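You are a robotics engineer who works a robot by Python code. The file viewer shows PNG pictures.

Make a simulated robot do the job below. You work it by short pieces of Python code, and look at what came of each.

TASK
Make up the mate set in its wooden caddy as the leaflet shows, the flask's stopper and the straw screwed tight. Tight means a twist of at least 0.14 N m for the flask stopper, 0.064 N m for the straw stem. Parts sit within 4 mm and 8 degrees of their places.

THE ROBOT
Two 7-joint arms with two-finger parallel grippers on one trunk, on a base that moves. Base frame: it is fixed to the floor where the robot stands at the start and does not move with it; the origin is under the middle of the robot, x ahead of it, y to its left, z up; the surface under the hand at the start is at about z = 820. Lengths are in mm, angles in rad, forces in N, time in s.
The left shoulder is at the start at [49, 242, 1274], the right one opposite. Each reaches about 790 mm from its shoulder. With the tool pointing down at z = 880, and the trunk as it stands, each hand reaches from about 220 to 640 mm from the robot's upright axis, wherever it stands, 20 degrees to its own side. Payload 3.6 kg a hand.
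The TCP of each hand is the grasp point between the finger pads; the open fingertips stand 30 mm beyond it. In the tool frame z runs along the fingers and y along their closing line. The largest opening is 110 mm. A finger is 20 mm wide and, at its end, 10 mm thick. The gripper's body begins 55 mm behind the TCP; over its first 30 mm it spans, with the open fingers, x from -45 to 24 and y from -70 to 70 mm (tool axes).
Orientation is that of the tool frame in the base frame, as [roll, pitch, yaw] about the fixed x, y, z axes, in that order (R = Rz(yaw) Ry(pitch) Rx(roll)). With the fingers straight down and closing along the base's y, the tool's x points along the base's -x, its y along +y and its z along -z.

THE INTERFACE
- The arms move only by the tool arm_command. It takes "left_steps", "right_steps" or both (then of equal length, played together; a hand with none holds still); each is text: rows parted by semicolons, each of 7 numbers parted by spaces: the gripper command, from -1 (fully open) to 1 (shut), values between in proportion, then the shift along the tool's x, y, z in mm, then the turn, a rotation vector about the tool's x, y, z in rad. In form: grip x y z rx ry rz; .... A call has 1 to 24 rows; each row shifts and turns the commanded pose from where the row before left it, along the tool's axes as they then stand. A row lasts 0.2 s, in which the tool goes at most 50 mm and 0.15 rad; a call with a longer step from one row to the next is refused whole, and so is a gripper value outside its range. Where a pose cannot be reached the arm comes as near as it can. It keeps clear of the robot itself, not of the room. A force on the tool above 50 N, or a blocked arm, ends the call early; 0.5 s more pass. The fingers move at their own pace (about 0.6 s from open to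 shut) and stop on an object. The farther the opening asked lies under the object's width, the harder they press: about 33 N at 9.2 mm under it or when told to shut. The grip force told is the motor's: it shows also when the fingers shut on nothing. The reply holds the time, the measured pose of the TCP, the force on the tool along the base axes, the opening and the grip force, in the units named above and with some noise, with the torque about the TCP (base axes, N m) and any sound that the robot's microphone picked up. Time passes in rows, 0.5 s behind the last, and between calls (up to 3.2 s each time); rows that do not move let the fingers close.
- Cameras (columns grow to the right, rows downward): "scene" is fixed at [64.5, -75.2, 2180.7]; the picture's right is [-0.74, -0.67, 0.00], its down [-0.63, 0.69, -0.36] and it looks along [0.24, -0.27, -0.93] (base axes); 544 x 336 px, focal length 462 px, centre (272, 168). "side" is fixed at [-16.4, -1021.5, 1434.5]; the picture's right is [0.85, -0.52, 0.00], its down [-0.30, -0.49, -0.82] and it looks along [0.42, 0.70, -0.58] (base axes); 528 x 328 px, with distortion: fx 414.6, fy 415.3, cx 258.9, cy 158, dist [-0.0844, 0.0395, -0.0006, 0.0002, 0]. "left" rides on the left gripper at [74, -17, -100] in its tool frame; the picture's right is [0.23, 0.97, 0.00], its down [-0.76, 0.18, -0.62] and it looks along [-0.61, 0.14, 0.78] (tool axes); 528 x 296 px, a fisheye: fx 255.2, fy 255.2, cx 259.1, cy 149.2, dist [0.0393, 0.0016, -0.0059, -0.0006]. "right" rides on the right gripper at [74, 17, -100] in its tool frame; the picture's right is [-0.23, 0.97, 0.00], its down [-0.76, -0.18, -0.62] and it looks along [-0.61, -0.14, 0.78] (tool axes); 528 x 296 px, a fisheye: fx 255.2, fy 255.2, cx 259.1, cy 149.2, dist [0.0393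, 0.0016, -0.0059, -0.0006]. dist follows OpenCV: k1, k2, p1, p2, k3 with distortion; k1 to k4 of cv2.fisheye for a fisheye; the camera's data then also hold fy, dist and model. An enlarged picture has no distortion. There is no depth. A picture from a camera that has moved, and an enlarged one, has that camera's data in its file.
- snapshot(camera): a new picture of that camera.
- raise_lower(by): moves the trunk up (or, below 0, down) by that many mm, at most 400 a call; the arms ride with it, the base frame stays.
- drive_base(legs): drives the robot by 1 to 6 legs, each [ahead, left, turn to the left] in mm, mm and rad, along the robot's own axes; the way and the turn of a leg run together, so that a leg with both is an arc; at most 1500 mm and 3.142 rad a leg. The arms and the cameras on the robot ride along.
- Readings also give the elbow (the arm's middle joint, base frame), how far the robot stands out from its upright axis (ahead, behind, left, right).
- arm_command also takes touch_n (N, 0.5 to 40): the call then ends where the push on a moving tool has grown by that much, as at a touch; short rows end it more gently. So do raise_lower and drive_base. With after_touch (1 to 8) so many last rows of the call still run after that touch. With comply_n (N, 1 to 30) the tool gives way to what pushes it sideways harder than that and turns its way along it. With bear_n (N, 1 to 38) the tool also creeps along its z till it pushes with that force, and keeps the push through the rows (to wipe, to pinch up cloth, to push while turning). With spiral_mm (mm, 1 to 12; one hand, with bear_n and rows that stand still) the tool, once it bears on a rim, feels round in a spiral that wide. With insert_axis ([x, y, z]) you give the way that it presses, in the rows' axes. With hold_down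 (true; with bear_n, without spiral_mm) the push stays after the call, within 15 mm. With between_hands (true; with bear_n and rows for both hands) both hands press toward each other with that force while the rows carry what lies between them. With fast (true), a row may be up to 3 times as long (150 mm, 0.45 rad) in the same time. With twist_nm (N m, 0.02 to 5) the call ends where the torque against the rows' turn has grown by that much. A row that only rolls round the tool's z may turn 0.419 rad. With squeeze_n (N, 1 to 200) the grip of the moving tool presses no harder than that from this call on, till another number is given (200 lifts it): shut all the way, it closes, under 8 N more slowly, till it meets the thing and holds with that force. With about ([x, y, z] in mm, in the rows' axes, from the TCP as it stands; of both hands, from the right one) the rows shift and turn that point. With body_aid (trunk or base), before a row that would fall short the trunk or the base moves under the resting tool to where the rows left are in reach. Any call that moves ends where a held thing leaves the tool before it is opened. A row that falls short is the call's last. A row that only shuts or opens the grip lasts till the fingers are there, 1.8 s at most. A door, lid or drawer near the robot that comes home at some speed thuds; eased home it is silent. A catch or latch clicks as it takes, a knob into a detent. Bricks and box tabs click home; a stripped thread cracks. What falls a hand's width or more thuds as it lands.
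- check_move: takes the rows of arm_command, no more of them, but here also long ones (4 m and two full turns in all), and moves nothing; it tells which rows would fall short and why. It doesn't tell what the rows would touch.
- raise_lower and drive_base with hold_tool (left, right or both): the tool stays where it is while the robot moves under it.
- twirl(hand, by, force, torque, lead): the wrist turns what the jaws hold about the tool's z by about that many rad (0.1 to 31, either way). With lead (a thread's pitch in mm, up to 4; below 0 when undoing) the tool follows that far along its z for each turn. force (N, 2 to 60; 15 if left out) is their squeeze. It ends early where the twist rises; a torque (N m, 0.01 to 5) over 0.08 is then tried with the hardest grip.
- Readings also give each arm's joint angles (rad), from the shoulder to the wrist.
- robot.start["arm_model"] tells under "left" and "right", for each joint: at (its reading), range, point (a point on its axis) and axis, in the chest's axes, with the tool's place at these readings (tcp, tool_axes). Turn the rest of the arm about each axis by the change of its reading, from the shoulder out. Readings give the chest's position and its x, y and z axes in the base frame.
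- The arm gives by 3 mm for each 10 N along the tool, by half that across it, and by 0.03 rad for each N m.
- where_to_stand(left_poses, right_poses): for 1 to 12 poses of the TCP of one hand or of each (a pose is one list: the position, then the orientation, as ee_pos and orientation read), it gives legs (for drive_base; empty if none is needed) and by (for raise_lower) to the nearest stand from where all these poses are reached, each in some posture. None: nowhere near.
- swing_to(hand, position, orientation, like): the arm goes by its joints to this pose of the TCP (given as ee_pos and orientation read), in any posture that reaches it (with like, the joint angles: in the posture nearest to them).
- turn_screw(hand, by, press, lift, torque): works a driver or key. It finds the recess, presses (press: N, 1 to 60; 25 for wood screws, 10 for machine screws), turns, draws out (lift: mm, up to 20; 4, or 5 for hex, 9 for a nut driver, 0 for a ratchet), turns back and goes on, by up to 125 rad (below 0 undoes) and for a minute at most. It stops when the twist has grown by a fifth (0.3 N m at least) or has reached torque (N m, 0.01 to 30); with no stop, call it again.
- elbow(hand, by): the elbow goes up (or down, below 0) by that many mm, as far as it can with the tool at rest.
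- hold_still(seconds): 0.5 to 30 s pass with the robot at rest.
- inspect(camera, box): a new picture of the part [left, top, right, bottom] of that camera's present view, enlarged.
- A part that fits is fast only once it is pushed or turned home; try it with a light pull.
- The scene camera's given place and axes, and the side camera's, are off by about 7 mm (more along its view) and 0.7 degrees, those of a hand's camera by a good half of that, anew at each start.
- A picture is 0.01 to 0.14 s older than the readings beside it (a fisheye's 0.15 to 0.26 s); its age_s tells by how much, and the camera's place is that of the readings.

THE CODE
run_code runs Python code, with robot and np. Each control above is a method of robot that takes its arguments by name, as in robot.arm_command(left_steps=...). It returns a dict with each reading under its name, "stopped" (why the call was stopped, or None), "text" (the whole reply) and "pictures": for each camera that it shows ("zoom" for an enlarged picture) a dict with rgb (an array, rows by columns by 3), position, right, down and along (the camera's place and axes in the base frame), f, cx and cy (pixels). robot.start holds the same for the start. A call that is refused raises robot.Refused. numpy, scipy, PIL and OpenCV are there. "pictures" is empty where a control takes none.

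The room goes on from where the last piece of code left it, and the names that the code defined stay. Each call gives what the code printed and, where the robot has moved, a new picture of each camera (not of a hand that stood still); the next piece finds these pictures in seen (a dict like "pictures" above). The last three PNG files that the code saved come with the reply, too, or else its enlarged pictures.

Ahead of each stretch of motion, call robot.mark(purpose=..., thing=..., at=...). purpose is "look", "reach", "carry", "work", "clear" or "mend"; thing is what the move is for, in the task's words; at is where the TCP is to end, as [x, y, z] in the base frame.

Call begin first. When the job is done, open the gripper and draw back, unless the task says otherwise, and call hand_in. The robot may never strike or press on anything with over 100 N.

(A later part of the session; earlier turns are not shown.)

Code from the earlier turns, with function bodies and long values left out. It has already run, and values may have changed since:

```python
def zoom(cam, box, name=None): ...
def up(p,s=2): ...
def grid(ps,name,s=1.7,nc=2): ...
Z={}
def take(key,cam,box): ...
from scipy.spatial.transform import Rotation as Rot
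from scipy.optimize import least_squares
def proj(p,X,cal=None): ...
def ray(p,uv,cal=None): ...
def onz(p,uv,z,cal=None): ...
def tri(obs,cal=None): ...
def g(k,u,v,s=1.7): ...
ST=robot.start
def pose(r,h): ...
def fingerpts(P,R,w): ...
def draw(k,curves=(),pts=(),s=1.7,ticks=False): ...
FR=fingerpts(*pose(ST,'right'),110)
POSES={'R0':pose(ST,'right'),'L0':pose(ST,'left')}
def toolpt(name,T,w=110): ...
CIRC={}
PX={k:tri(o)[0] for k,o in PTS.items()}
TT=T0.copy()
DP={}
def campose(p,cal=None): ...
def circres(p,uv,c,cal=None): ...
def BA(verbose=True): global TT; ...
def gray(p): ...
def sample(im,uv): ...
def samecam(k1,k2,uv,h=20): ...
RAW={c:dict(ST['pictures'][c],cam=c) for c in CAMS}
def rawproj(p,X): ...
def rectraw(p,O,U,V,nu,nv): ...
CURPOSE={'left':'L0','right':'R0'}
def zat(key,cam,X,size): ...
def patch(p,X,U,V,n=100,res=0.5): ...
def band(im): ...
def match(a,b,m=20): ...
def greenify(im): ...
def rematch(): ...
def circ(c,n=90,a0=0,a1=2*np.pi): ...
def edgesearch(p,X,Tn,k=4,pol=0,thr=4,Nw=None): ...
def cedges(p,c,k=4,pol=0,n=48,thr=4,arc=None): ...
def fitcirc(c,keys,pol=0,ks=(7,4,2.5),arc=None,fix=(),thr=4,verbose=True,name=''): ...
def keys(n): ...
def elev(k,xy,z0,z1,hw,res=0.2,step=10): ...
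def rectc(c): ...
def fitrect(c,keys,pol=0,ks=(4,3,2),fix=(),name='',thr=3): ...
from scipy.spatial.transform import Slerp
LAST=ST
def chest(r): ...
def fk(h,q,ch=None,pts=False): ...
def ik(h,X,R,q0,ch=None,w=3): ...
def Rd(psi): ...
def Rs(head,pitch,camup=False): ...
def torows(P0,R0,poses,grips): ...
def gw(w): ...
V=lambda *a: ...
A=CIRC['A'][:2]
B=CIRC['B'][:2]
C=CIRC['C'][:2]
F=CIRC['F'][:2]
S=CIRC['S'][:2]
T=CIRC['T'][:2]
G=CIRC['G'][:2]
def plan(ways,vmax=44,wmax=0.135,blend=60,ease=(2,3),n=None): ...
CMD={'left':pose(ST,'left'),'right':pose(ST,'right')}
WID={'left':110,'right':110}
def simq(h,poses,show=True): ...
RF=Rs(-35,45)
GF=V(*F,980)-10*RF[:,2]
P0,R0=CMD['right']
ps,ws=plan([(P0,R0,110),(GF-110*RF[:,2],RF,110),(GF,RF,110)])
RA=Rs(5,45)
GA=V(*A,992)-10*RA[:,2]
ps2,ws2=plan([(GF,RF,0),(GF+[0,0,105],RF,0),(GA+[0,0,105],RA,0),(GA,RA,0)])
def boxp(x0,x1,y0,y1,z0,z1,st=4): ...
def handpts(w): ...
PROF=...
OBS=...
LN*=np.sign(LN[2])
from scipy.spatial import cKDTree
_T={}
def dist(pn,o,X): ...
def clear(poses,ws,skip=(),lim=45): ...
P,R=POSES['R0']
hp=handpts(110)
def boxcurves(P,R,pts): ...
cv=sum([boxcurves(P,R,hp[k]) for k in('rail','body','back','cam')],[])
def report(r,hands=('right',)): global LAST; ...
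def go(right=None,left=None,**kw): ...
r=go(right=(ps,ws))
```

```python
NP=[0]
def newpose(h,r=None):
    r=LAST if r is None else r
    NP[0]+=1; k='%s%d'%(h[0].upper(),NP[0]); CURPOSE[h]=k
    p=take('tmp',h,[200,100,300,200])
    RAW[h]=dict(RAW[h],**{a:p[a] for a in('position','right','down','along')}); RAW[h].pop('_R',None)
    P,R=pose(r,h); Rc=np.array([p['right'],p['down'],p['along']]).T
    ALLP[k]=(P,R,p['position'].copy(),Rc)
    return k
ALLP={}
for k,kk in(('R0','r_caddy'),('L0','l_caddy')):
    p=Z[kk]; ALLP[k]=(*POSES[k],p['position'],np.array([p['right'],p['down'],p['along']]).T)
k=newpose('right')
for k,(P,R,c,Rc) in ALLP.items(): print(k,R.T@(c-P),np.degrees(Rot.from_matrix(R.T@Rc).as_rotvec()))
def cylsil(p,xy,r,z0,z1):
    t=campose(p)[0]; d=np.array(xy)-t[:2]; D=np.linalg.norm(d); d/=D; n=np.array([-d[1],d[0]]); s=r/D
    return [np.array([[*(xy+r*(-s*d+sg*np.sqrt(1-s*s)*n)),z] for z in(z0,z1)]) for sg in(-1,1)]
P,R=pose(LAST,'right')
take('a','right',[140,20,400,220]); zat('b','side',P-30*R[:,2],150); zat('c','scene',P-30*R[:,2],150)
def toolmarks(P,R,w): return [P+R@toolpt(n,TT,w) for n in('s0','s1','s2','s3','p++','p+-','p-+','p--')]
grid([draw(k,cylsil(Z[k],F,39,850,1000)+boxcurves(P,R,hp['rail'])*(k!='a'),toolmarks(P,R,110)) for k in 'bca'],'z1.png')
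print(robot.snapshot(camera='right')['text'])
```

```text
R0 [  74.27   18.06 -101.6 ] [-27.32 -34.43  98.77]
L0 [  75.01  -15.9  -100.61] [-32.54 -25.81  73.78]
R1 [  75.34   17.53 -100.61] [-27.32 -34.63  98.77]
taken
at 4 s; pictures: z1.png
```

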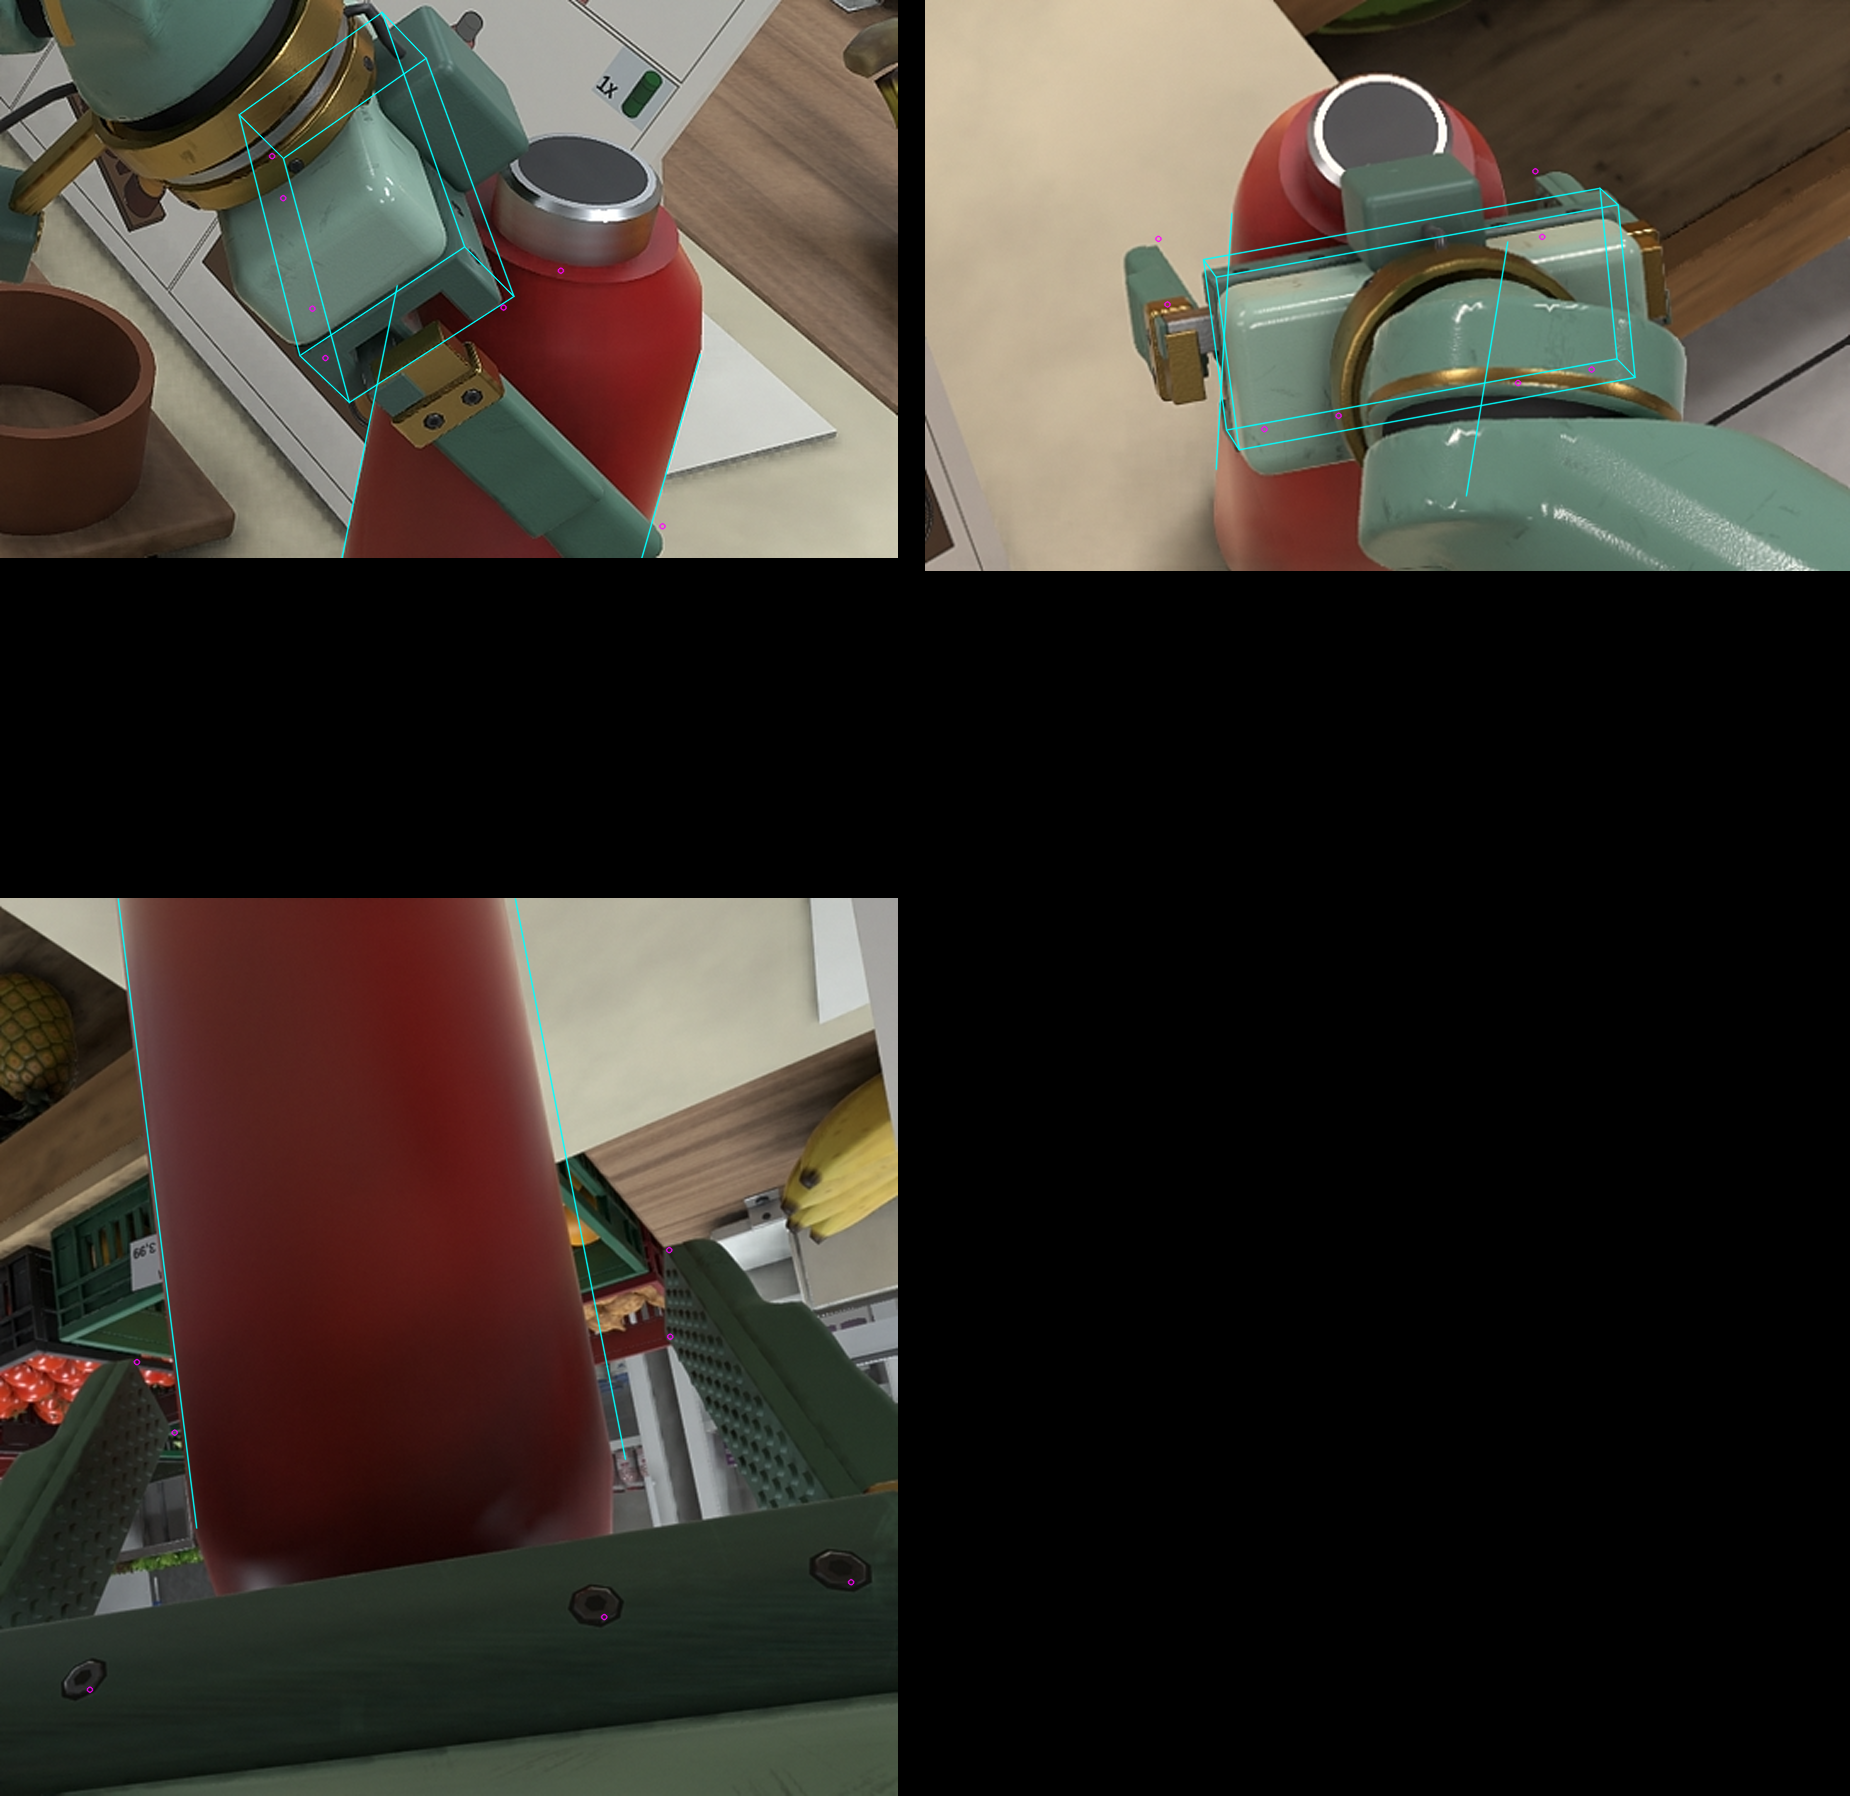

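```python
def orth(R):
    U,_,Vt=np.linalg.svd(R); return U@Vt
MOUNT={}
for h,k in(('right','R0'),('left','L0')):
    P,R,c,Rc=ALLP[k]; Rc=orth(Rc); MOUNT[h]=(Rc.T@(P+DP[k]-c),Rc.T@R)
def handpose(h):
    _,_,c,Rc=ALLP[CURPOSE[h]]; Rc=orth(Rc); return c+Rc@MOUNT[h][0],Rc@MOUNT[h][1]
def axsil(p,o,ax,r,s0,s1):
    t=campose(p)[0]; d=o-t; d-=ax*(d@ax); D=np.linalg.norm(d); d/=D; n=np.cross(ax,d); s=r/D
    return [(o+r*(-s*d+sg*np.sqrt(1-s*s)*n)+np.outer([s0,s1],ax),sg*n) for sg in(-1,1)]
def fitcyl(o,segs,keys,tilt=(0,0),ks=(10,5,3),fixtilt=False,name='',thr=3,circs=(),freez=False):
    """o: point on the axis; segs: (r,s0,s1); circs: (r,s,keys,arc,pol)"""
    x=np.r_[o,tilt].astype(float); free=[0,1]+([2] if freez else [])+([] if fixtilt else [3,4])
    def un(x):
        ax=np.array([x[3],x[4],1.]); return x[:3],ax/np.linalg.norm(ax)
    for k in ks:
        o,ax=un(x); obs=[]; cob=[]
        for kk in keys:
            for si,(r,s0,s1) in enumerate(segs):
                for j,(L,n) in enumerate(axsil(Z[kk],o,ax,r,s0,s1)):
                    m=max(6,int(abs(s1-s0)/3)); X=np.linspace(L[0],L[1],m); uv,ok=edgesearch(Z[kk],X,np.tile(ax,(m,1)),k,0,thr,np.tile(n,(m,1)))
                    if ok.sum(): obs.append((kk,si,j,uv[ok]))
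        for r,s,kks,arc,pol in circs:
            for kk in kks:
                uv=cedges(Z[kk],np.r_[o+s*ax,r],k,pol,arc=arc,thr=thr)
                if len(uv): cob.append((kk,r,s,uv))
        def f(y,det=False):
            xx=x.copy(); xx[free]=y; o,ax=un(xx); res=[]
            for kk,si,j,uv in obs:
                a,b=proj(Z[kk],axsil(Z[kk],o,ax,*segs[si])[j][0]); t=(b-a)/np.linalg.norm(b-a); res.append((uv-a)[:,0]*t[1]-(uv-a)[:,1]*t[0])
            for kk,r,s,uv in cob: res.append(circres(Z[kk],uv,np.r_[o+s*ax,r]))
            return res if det else np.concatenate(res)
        sol=least_squares(f,x[free],loss='cauchy',f_scale=max(0.6,k/4),x_scale=np.array([1,1,1,.01,.01])[free]); x[free]=sol.x
    res=f(sol.x,True)
    print(name,x[:3],'tilt deg',np.degrees(x[3:]),' '.join('%s:%d/%d(%.1f)'%(ob[0],(np.abs(r)<1.5).sum(),len(r),np.median(r)) for ob,r in zip(obs+cob,res)))
    return un(x)
o,ax=fitcyl(V(*F,980),[(39,-100,15)],['a'],fixtilt=True)
P,R=handpose('right'); print(P,LAST['right_ee_pos'],'in tool',R.T@(o-P))
```

```text
[ 498.78 -667.05  980.  ] tilt deg [0. 0.] a:38/38(0.0) a:32/34(0.0)
[ 492.09 -660.53  988.14] [492.4, -659.9, 989.1] in tool [-0.75 -1.44 12.29]
at 4 s; pictures: none, as the robot has not moved
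```

```python
G1=GF+RF@V(-0.75,-1.44,2.29)
robot.mark(purpose='reach',thing='flask',at=list(G1))
r=go(right=([(G1,RF)]*2,[92,0]))
if 70<r['right_width']<82 and r['right_grasp_force']>20:
    H=V(*A,980+82)-10*RA[:,2]
    ps,ws=plan([(G1,RF,0),(G1+[0,0,110],RF,0),(H+[0,0,30],RA,0),(H,RA,0)],vmax=38,ease=(3,4))
    print(len(ps))
    robot.mark(purpose='carry',thing='flask',at=list(GA))
    r=go(right=(ps,ws))
```

```text
t 5.0 stopped: None chest [29.9, -1.2, 1275.8]
right [ 492.2 -662.8  988. ] err [-0.79 -0.24  2.02] rot [-0.24  0.27 -0.16] F [0.4, -0.4, -0.3] M [-0.05, -0.02, 0.0] w 77.7 g 33.3 q [0.913, 1.396, -1.194, 1.372, 0.995, -0.737, 1.229]
  | right joints allow a turn about the tool's z of: [1.745, -4.189]
18
t 9.1 stopped: None chest [29.8, 0.1, 1275.7]
right [ 529.1 -253.3 1069.6] err [0.49 0.31 0.53] rot [-0.03  0.14 -0.34] F [0.5, 0.3, -4.9] M [0.0, -0.01, 0.0] w 77.7 g 33.0 q [1.134, 1.018, -1.189, 2.086, 1.056, -1.405, 1.435]
  | right joints allow a turn about the tool's z of: [2.618, -4.887]
at 9 s; pictures: scene, right, side
```

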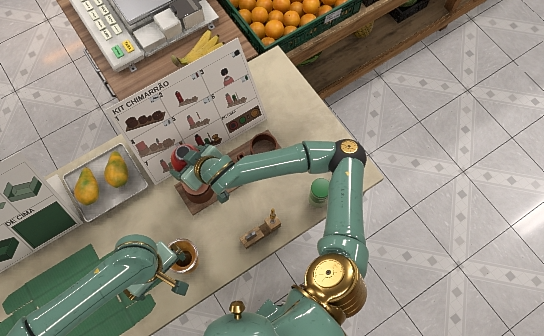

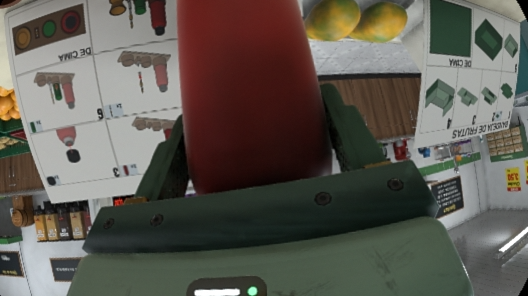

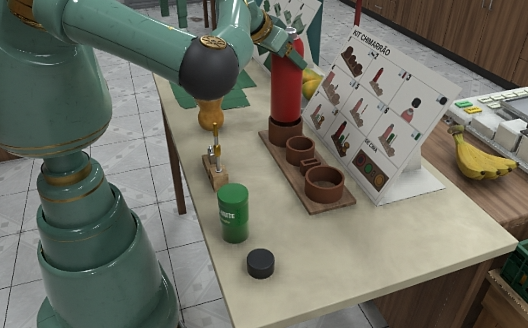

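```python
newpose('right'); kL=newpose('left'); print(ALLP[kL][2],ALLP['L0'][2])
zat('a','side',V(*A,960),200); zat('b','scene',V(*A,1060),150); zat('c','left',V(*A,950),200); zat('d','side',V(*A,1100),100)
o,ax=fitcyl(V(*A,902),[(39,8,130)],['a','c'])
def cylcurves(k,o,ax,segs):
    return sum([[L for L,n in axsil(Z[k],o,ax,*s)]+[circ(np.r_[o+ax*s[1],s[0]])] for s in segs],[])
grid([draw(k,cylcurves(k,o,ax,[(39,0,180),(15.9,226,226.1)])+[circ(CIRC['A'])]) for k in 'abcd'],'z1.png')
```

```text
[ 274.3  -30.6 1249.6] [ 274.   -30.6 1249.7]
 [ 534.76 -252.12  902.  ] tilt deg [-0.04 -0.41] a:32/38(0.3) a:39/40(-0.2) c:38/40(0.1) c:1/1(-0.3)
at 9 s; pictures: z1.png
```

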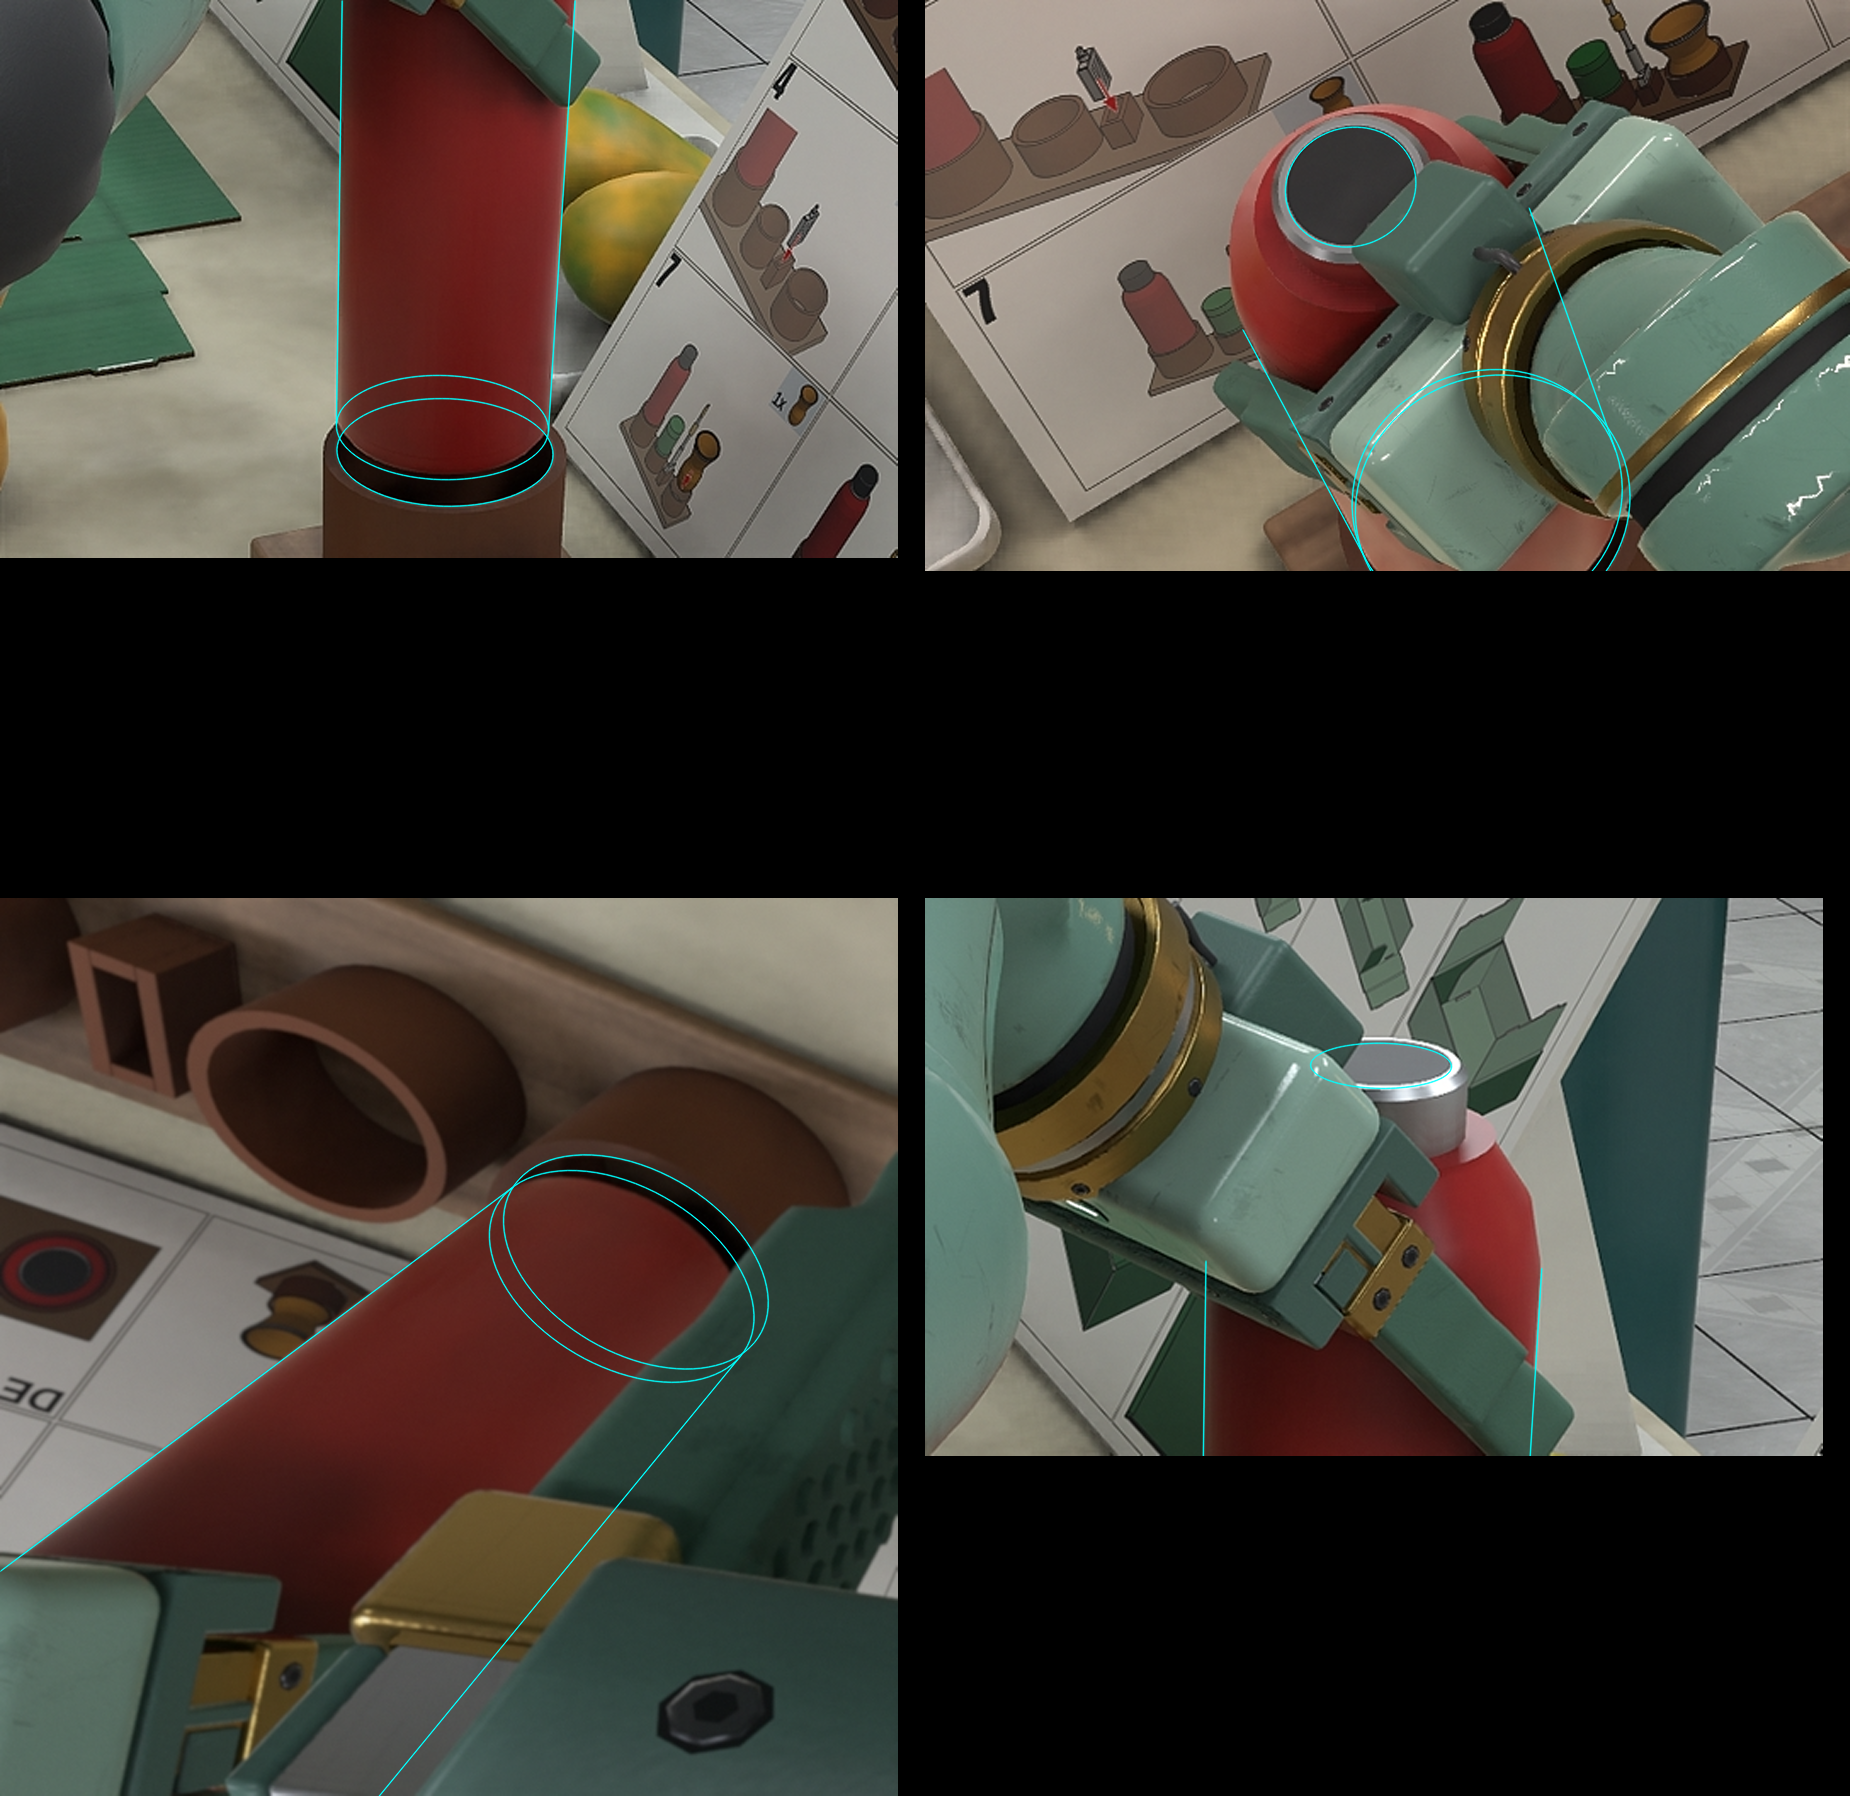

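```python
def upright(ax):
    v=np.cross(ax,[0,0,1.]); return Rot.from_rotvec(v).as_matrix()
def sync(h,keepR=True):
    P,R=pose(LAST,h); CMD[h]=(P,CMD[h][1] if keepR else R)
P,R=CMD['right']; Rc=upright(ax); P1=V(*A,902)+Rc@(P-o); R1=Rc@R
dz=[1,4,8,13,20,30,40,50,60,66,70,73,75]
robot.mark(purpose='carry',thing='flask',at=list(P1-[0,0,70]))
r=go(right=([(P1-[0,0,d],R1) for d in dz],[0]*len(dz)),touch_n=5)
print(P1)
```

```text
t 13.2 stopped: stopped in row 13 (right hand): the force on the tool changed by as much as was asked; the commanded pose now lies on the row's line, as far along as the tool got chest [29.4, 0.2, 1275.7]
right [ 530.2 -253.5  999.6] err [ 0.58 -0.22  5.52] rot [ 0.31 -0.03 -0.43] F [0.2, 0.3, -0.6] M [-0.06, 0.01, -0.03] w 77.7 g 32.6 q [0.986, 0.976, -1.225, 1.997, 0.827, -1.255, 1.429]
  | right joints allow a turn about the tool's z of: [2.618, -5.061]
  | stopped in row 13 (right hand): the force on the tool changed by as much as was asked; the commanded pose now lies on the row's line, as far along as the tool got
[ 529.62 -253.28 1069.08]
at 13 s; pictures: scene, right, side
```

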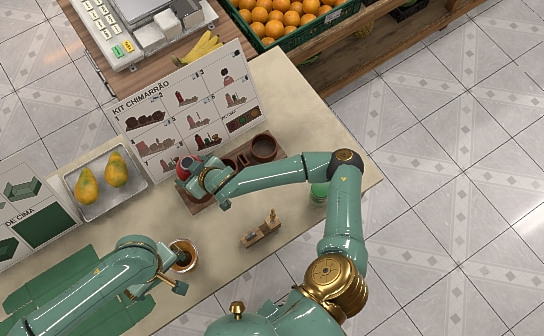

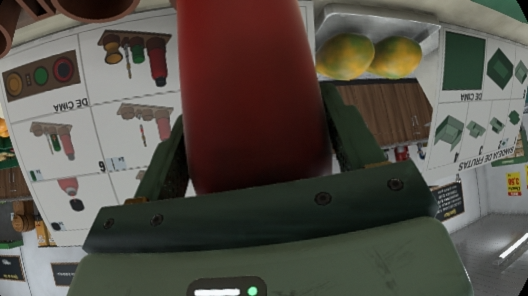

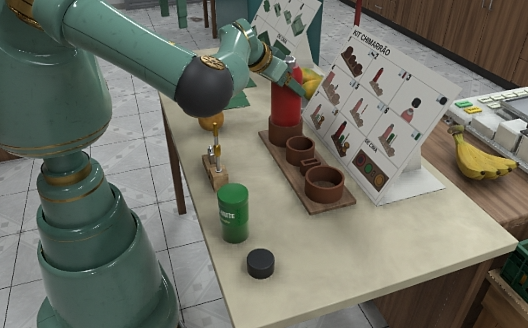

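```python
sync('right',False)
OBS['flask']=('flask',V(*A,832))
P,R=CMD['right']; RS=Rd(270); GS=V(*S,856)
Pb=P-115*R[:,2]
ps,ws=plan([(P,R,104),(Pb,R,104),(V(*S,985),RS,74),(GS,RS,74)],blend=90,ease=(2,4))
print(len(ps)); clear(ps,ws); simq('right',ps[1::2])
print(robot.check_move(right_steps=torows(P,R,ps,[gw(w) for w in ws]))['text'])
```

```text
21
{('flask', 'fing'): (12.9, 0), ('flask', 'rail'): (21.5, 0), ('flask', 'body'): (41.0, 0), ('flask', 'back'): (35.3, 0), ('stem', 'fing'): (44.1, 8), ('tin', 'fing'): (36.8, 13), ('stop', 'fing'): (11.0, 20), ('table', 'fing'): (6.0, 20), ('tin', 'back'): (27.9, 20)}
[ 492. -257. 1038.] [ 1.02  1.08 -1.2   2.19  0.92 -1.38  1.51] 0.0 [ 192. -504. 1182.]
[ 442. -277. 1072.] [ 1.05  1.28 -1.17  2.38  1.07 -1.37  1.43] 0.0 [ 151. -532. 1219.]
[ 409. -326. 1062.] [ 1.03  1.51 -1.19  2.37  1.22 -1.1   0.94] 0.1 [  91. -551. 1258.]
[ 378. -377. 1046.] [ 1.01  1.68 -1.22  2.3   1.48 -0.95  0.35] 0.1 [  48. -554. 1287.]
[ 346. -428. 1031.] [ 1.01  1.78 -1.27  2.19  1.76 -0.96 -0.19] 0.1 [  23. -552. 1305.]
[ 315. -479. 1016.] [ 1.    1.84 -1.32  2.07  1.93 -1.06 -0.62] 0.0 [   9. -550. 1313.]
[ 284. -530. 1001.] [ 0.99  1.86 -1.36  1.96  1.99 -1.16 -0.95] 0.0 [   3. -548. 1317.]
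[ 257. -574.  975.] [ 0.97  1.85 -1.43  1.85  1.96 -1.18 -1.21] 0.0 [   7. -549. 1314.]
[ 250. -585.  910.] [ 0.91  1.73 -1.55  1.72  1.85 -1.   -1.32] 0.0 [  34. -554. 1289.]
[ 250. -585.  863.] [ 0.86  1.63 -1.61  1.62  1.8  -0.86 -1.35] 0.0 [  56. -554. 1266.]
every row is in reach
at 13 s; pictures: scene, side
```

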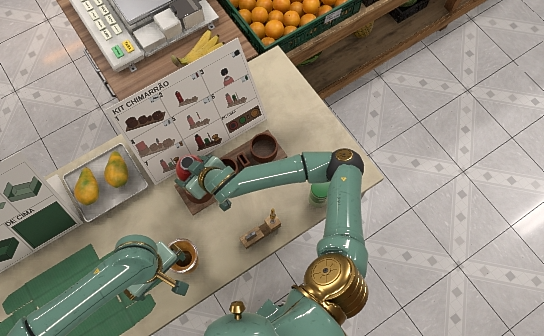

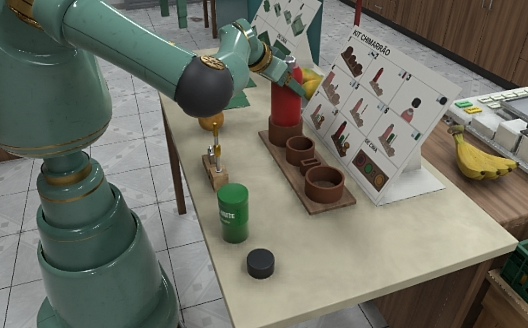

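```python
P,R=CMD['right']; Pb=P-100*R[:,2]; GS=V(*S,860)
ps,ws=plan([(P,R,104),(Pb,R,104)],ease=(2,1))
ps2,ws2=plan([(Pb,R,104),(V(*S,995),RS,74),(GS,RS,74)],blend=90,ease=(1,4))
clear(ps2,ws2)
robot.mark(purpose='clear',thing='flask',at=list(Pb))
r=go(right=([(P,R)]+ps,[104]+ws))
if r['stopped'] is None:
    robot.mark(purpose='reach',thing='flask stopper',at=list(GS))
    r=go(right=(ps2,ws2))
```

```text
{('tin', 'fing'): (43.1, 10), ('stop', 'fing'): (11.1, 17), ('table', 'fing'): (10.0, 17), ('tin', 'back'): (27.9, 17)}
t 14.9 stopped: None chest [29.5, 0.2, 1275.7]
right [ 457.2 -259.1 1069.9] err [-2.53 -0.1  -0.44] rot [-0.29  0.03  0.06] F [0.2, 0.0, 0.0] M [-0.02, 0.02, 0.02] w 103.9 g 0.1 q [1.035, 1.161, -1.155, 2.351, 1.026, -1.491, 1.578]
  | right joints allow a turn about the tool's z of: [2.443, -4.712]
t 19.0 stopped: None chest [28.4, -1.1, 1275.0]
right [ 252.1 -586.3  860.6] err [ 1.78 -0.99  0.6 ] rot [-0.06 -0.15  0.33] F [0.1, 0.3, 0.7] M [0.01, -0.01, 0.0] w 73.8 g 0.0 q [0.789, 1.623, -1.543, 1.613, 1.803, -0.852, -1.365]
  | right joints allow a turn about the tool's z of: [4.363, -1.571]
at 19 s; pictures: scene, right, side
```

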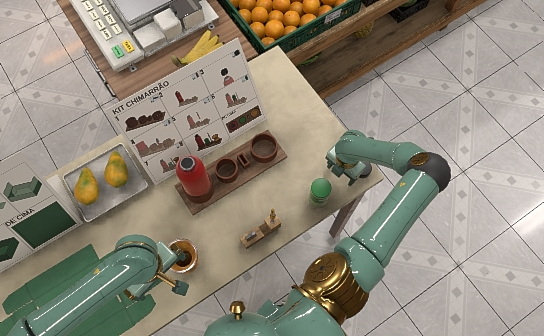

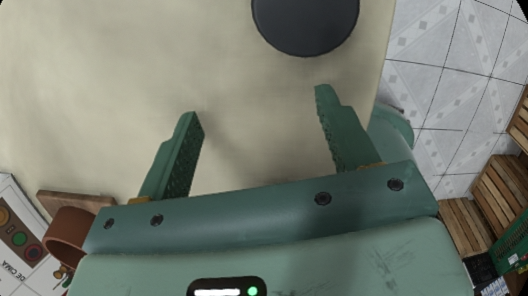

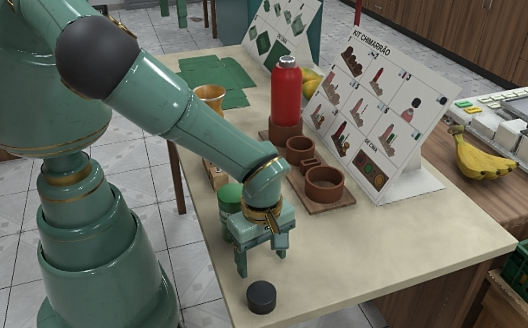

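```python
print(LAST['text'])
newpose('right')
t,Rr=campose(RAW['side']); 
take('a','side',[205,255,320,327]); take('b','right',[230,0,380,110]); take('c','scene',[300,140,400,210]); take('d','side',[180,170,340,270])
grid([Z['a'],Z['c'],Z['d'],Z['b']],'z1.png')
```

```text
t: 19.0
left_ee_pos: [348.8, -14.5, 1149.1]
left_orientation: [3.141, 0.0, -3.141]
left_wrist_force: [-0.6, -0.1, -0.8]
left_moment: [0.03, -0.01, 0.0]
left_width: 109.9
left_grasp_force: 0.1
left_joint angles: [1.902, 0.202, -1.606, 1.892, 2.384, -1.826, 2.253]
left_elbow: [353.2, 274.5, 1349.0]
right_ee_pos: [252.1, -586.3, 860.6]
right_orientation: [-3.139, -0.001, -1.565]
right_wrist_force: [0.1, 0.3, 0.7]
right_moment: [0.01, -0.01, 0.0]
right_width: 73.8
right_grasp_force: 0.0
right_joint angles: [0.789, 1.623, -1.543, 1.613, 1.803, -0.852, -1.365]
right_elbow: [59.8, -556.9, 1263.1]
right joints allow a turn about the tool's z of: [4.363, -1.571]
trunk travel left (down, up): [-389.0, 374.0]
robot x, y, heading: [-0.9, -2.2, -0.004]
stands out: [423.0, 279.0, 329.0, 688.0]
chest position: [28.4, -1.1, 1275.0]
chest axes: [[0.9968, 0.0, -0.0802], [0.0, 1.0, 0.0002], [0.0802, -0.0002, 0.9968]]
at 19 s; pictures: z1.png
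```

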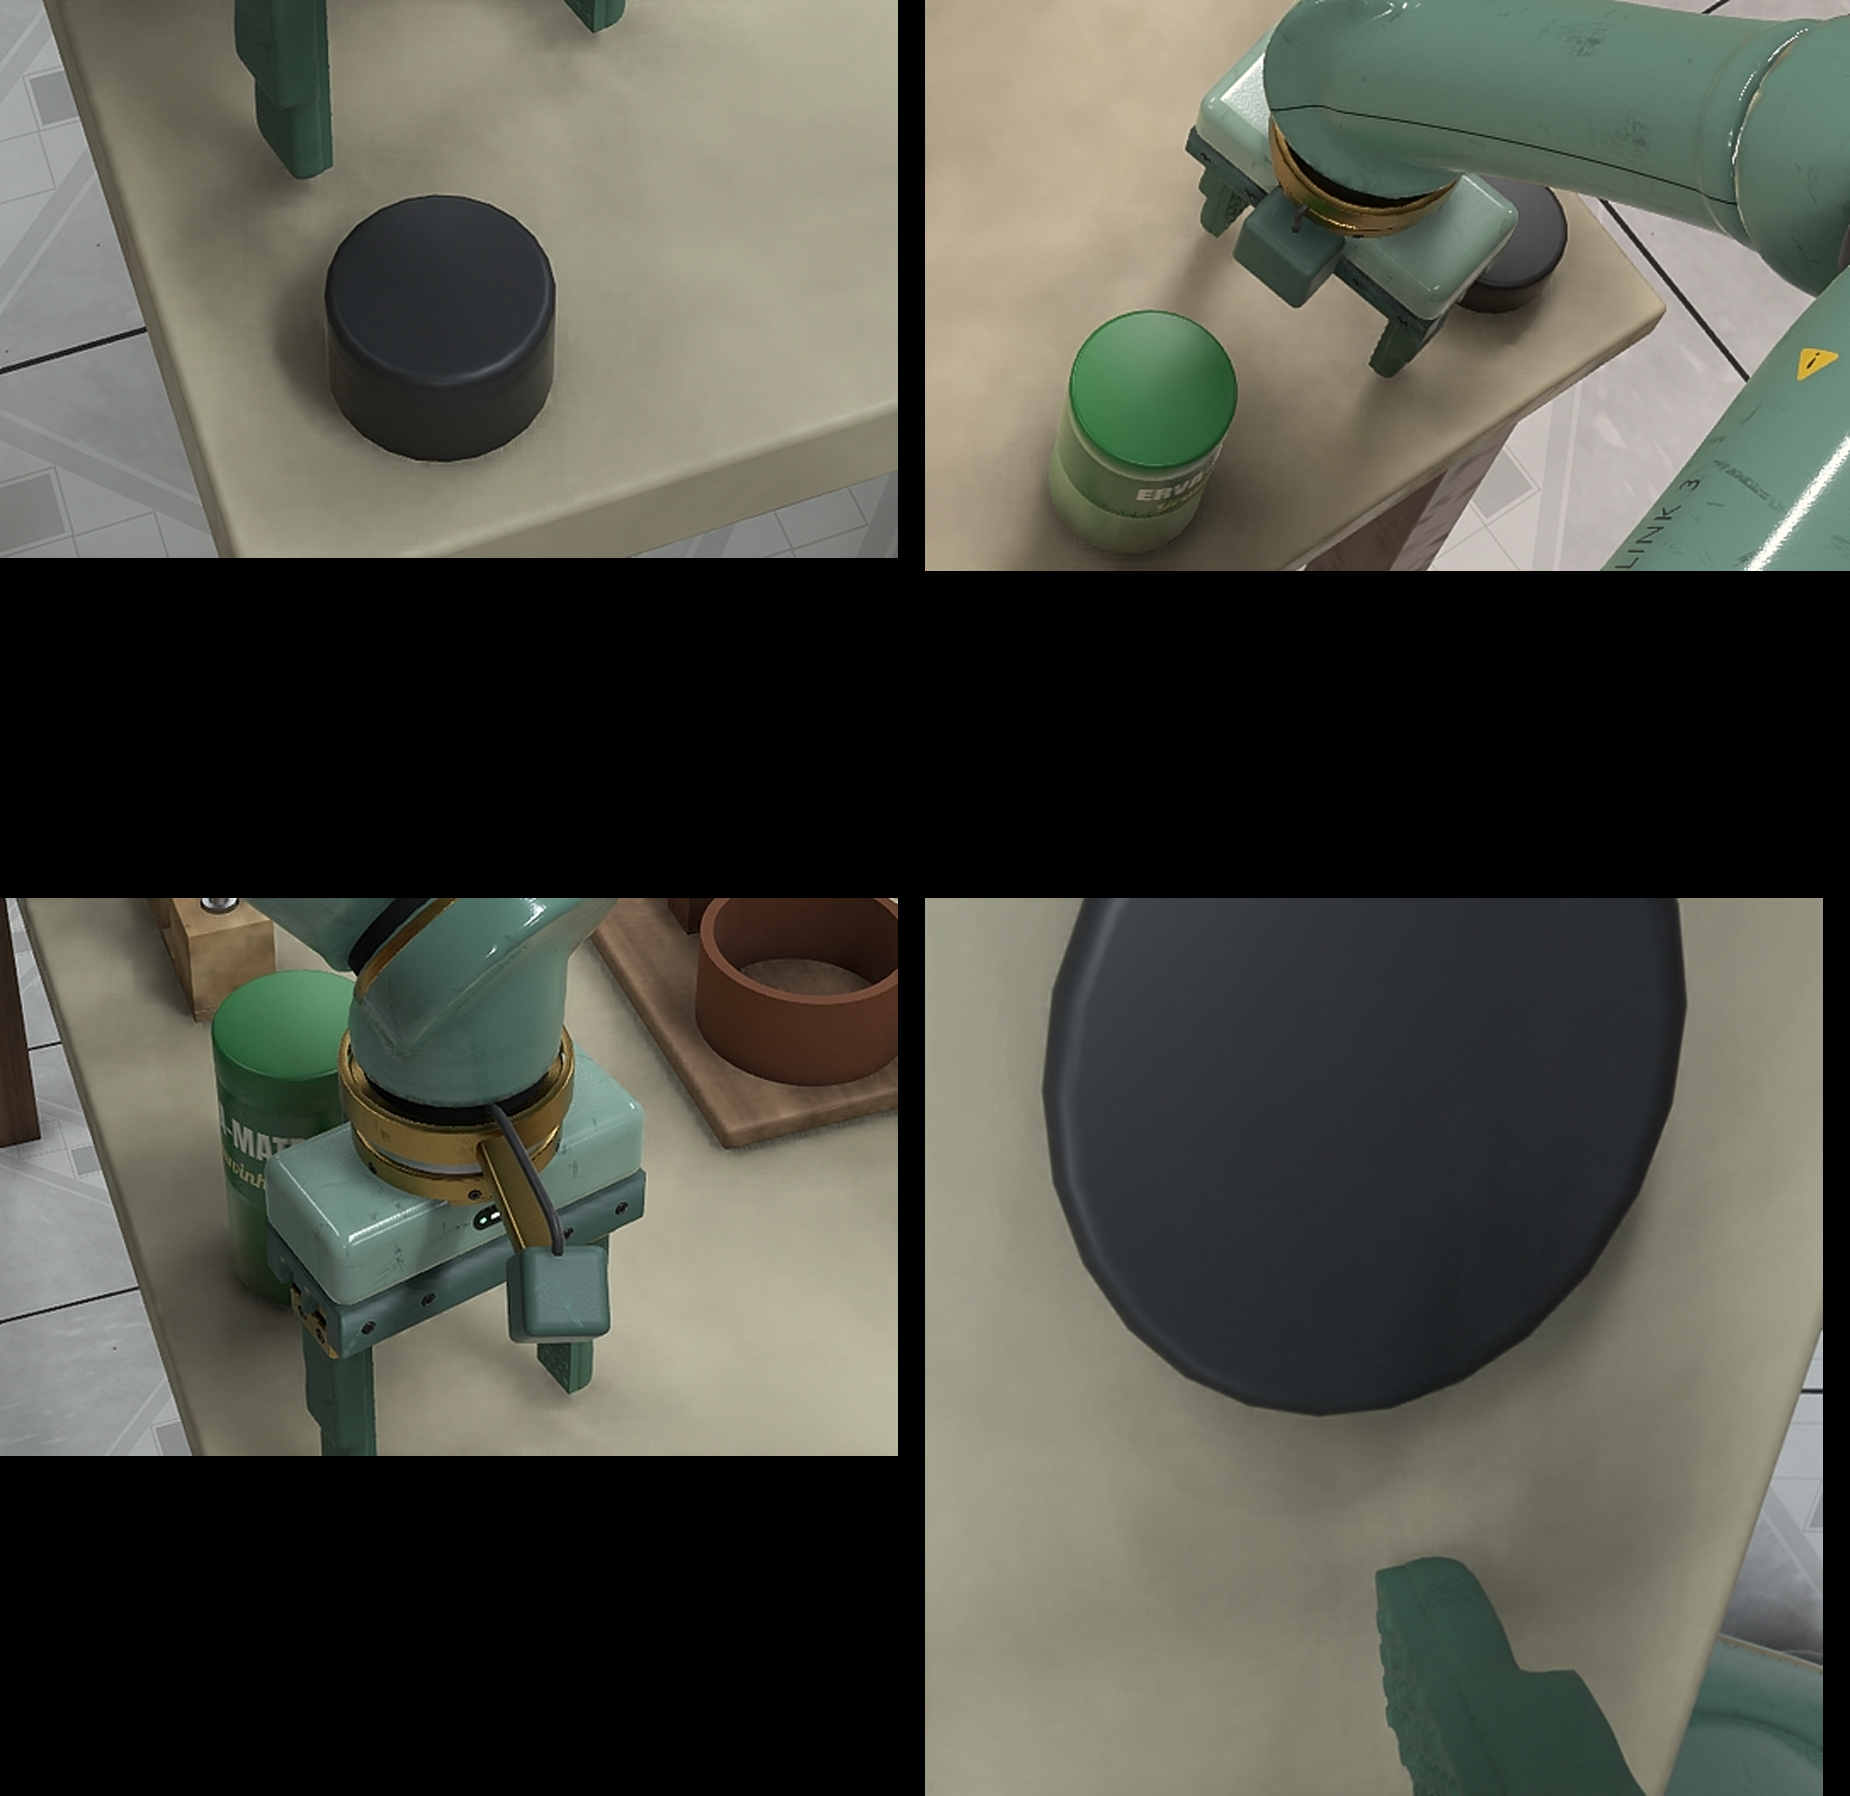

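```python
X=onz(Z['a'],V(440,291)/1.7,846)[0]; print(X)
c1,_=fitcirc([X[0],X[1],845.94,25.53],['a'],arc=(95,265),fix=(2,3),name='top side')
c2,_=fitcirc([X[0],X[1],819.86,25.85],['a'],arc=(-80,80),fix=(2,3),name='bot side')
c3,_=fitcirc([c1[0],c1[1],845.94,25.53],['b'],arc=(90,270),fix=(3,),ks=(40,20,8,4),name='top hand')
P,R=handpose('right'); print(P,R.T@(c3[:3]-P))
fitcirc(CIRC['T'],['c'],arc=(95,265),fix=(2,3),name='tin'); print(CIRC['T'])
for n in 'BC':
    for c in('scene','side'): zat('t'+c,c,CIRC[n][:3],120)
    fitcirc(CIRC[n],['tscene','tside'],pol=1,name=n); print(CIRC[n])
for c in('scene','side'): zat('t'+c,c,V(*A,1058),100)
FA,_=fitcirc([*A,1058.2,15.86],['tscene','tside'],pol=1,name='flask top')
P,R=pose(LAST,'right')
grid([draw(k,[circ(c1)],toolmarks(P,R,73.8)) for k in 'acdb'],'z1.png')
```

```text
[ 211.69 -650.23  846.  ]
top side [ 212.03 -649.77  845.94   25.53]  a 22 0.16
bot side [ 212.03 -649.76  819.86   25.85]  a 21 0.25
top hand [ 214.25 -643.67  843.89   25.53]  b 20 0.46
[ 251.91 -584.92  859.74] [58.47 38.11 15.77]
tin [ 252.71 -483.19  930.42   29.25]  c 20 0.15
[ 252.78 -483.17  930.42   29.25]
B [ 513.01 -350.12  876.65   29.98]  tscene 48 0.11 tside 48 0.11
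[ 512.96 -350.19  876.66   29.97]
C [ 481.88 -483.22  873.7    37.96]  tscene 45 0.14 tside 48 0.12
[ 481.84 -483.26  873.81   37.96]
flask top [ 535.2  -252.02 1057.82   15.87]  tscene 48 0.14 tside 48 0.21
at 19 s; pictures: z1.png
```

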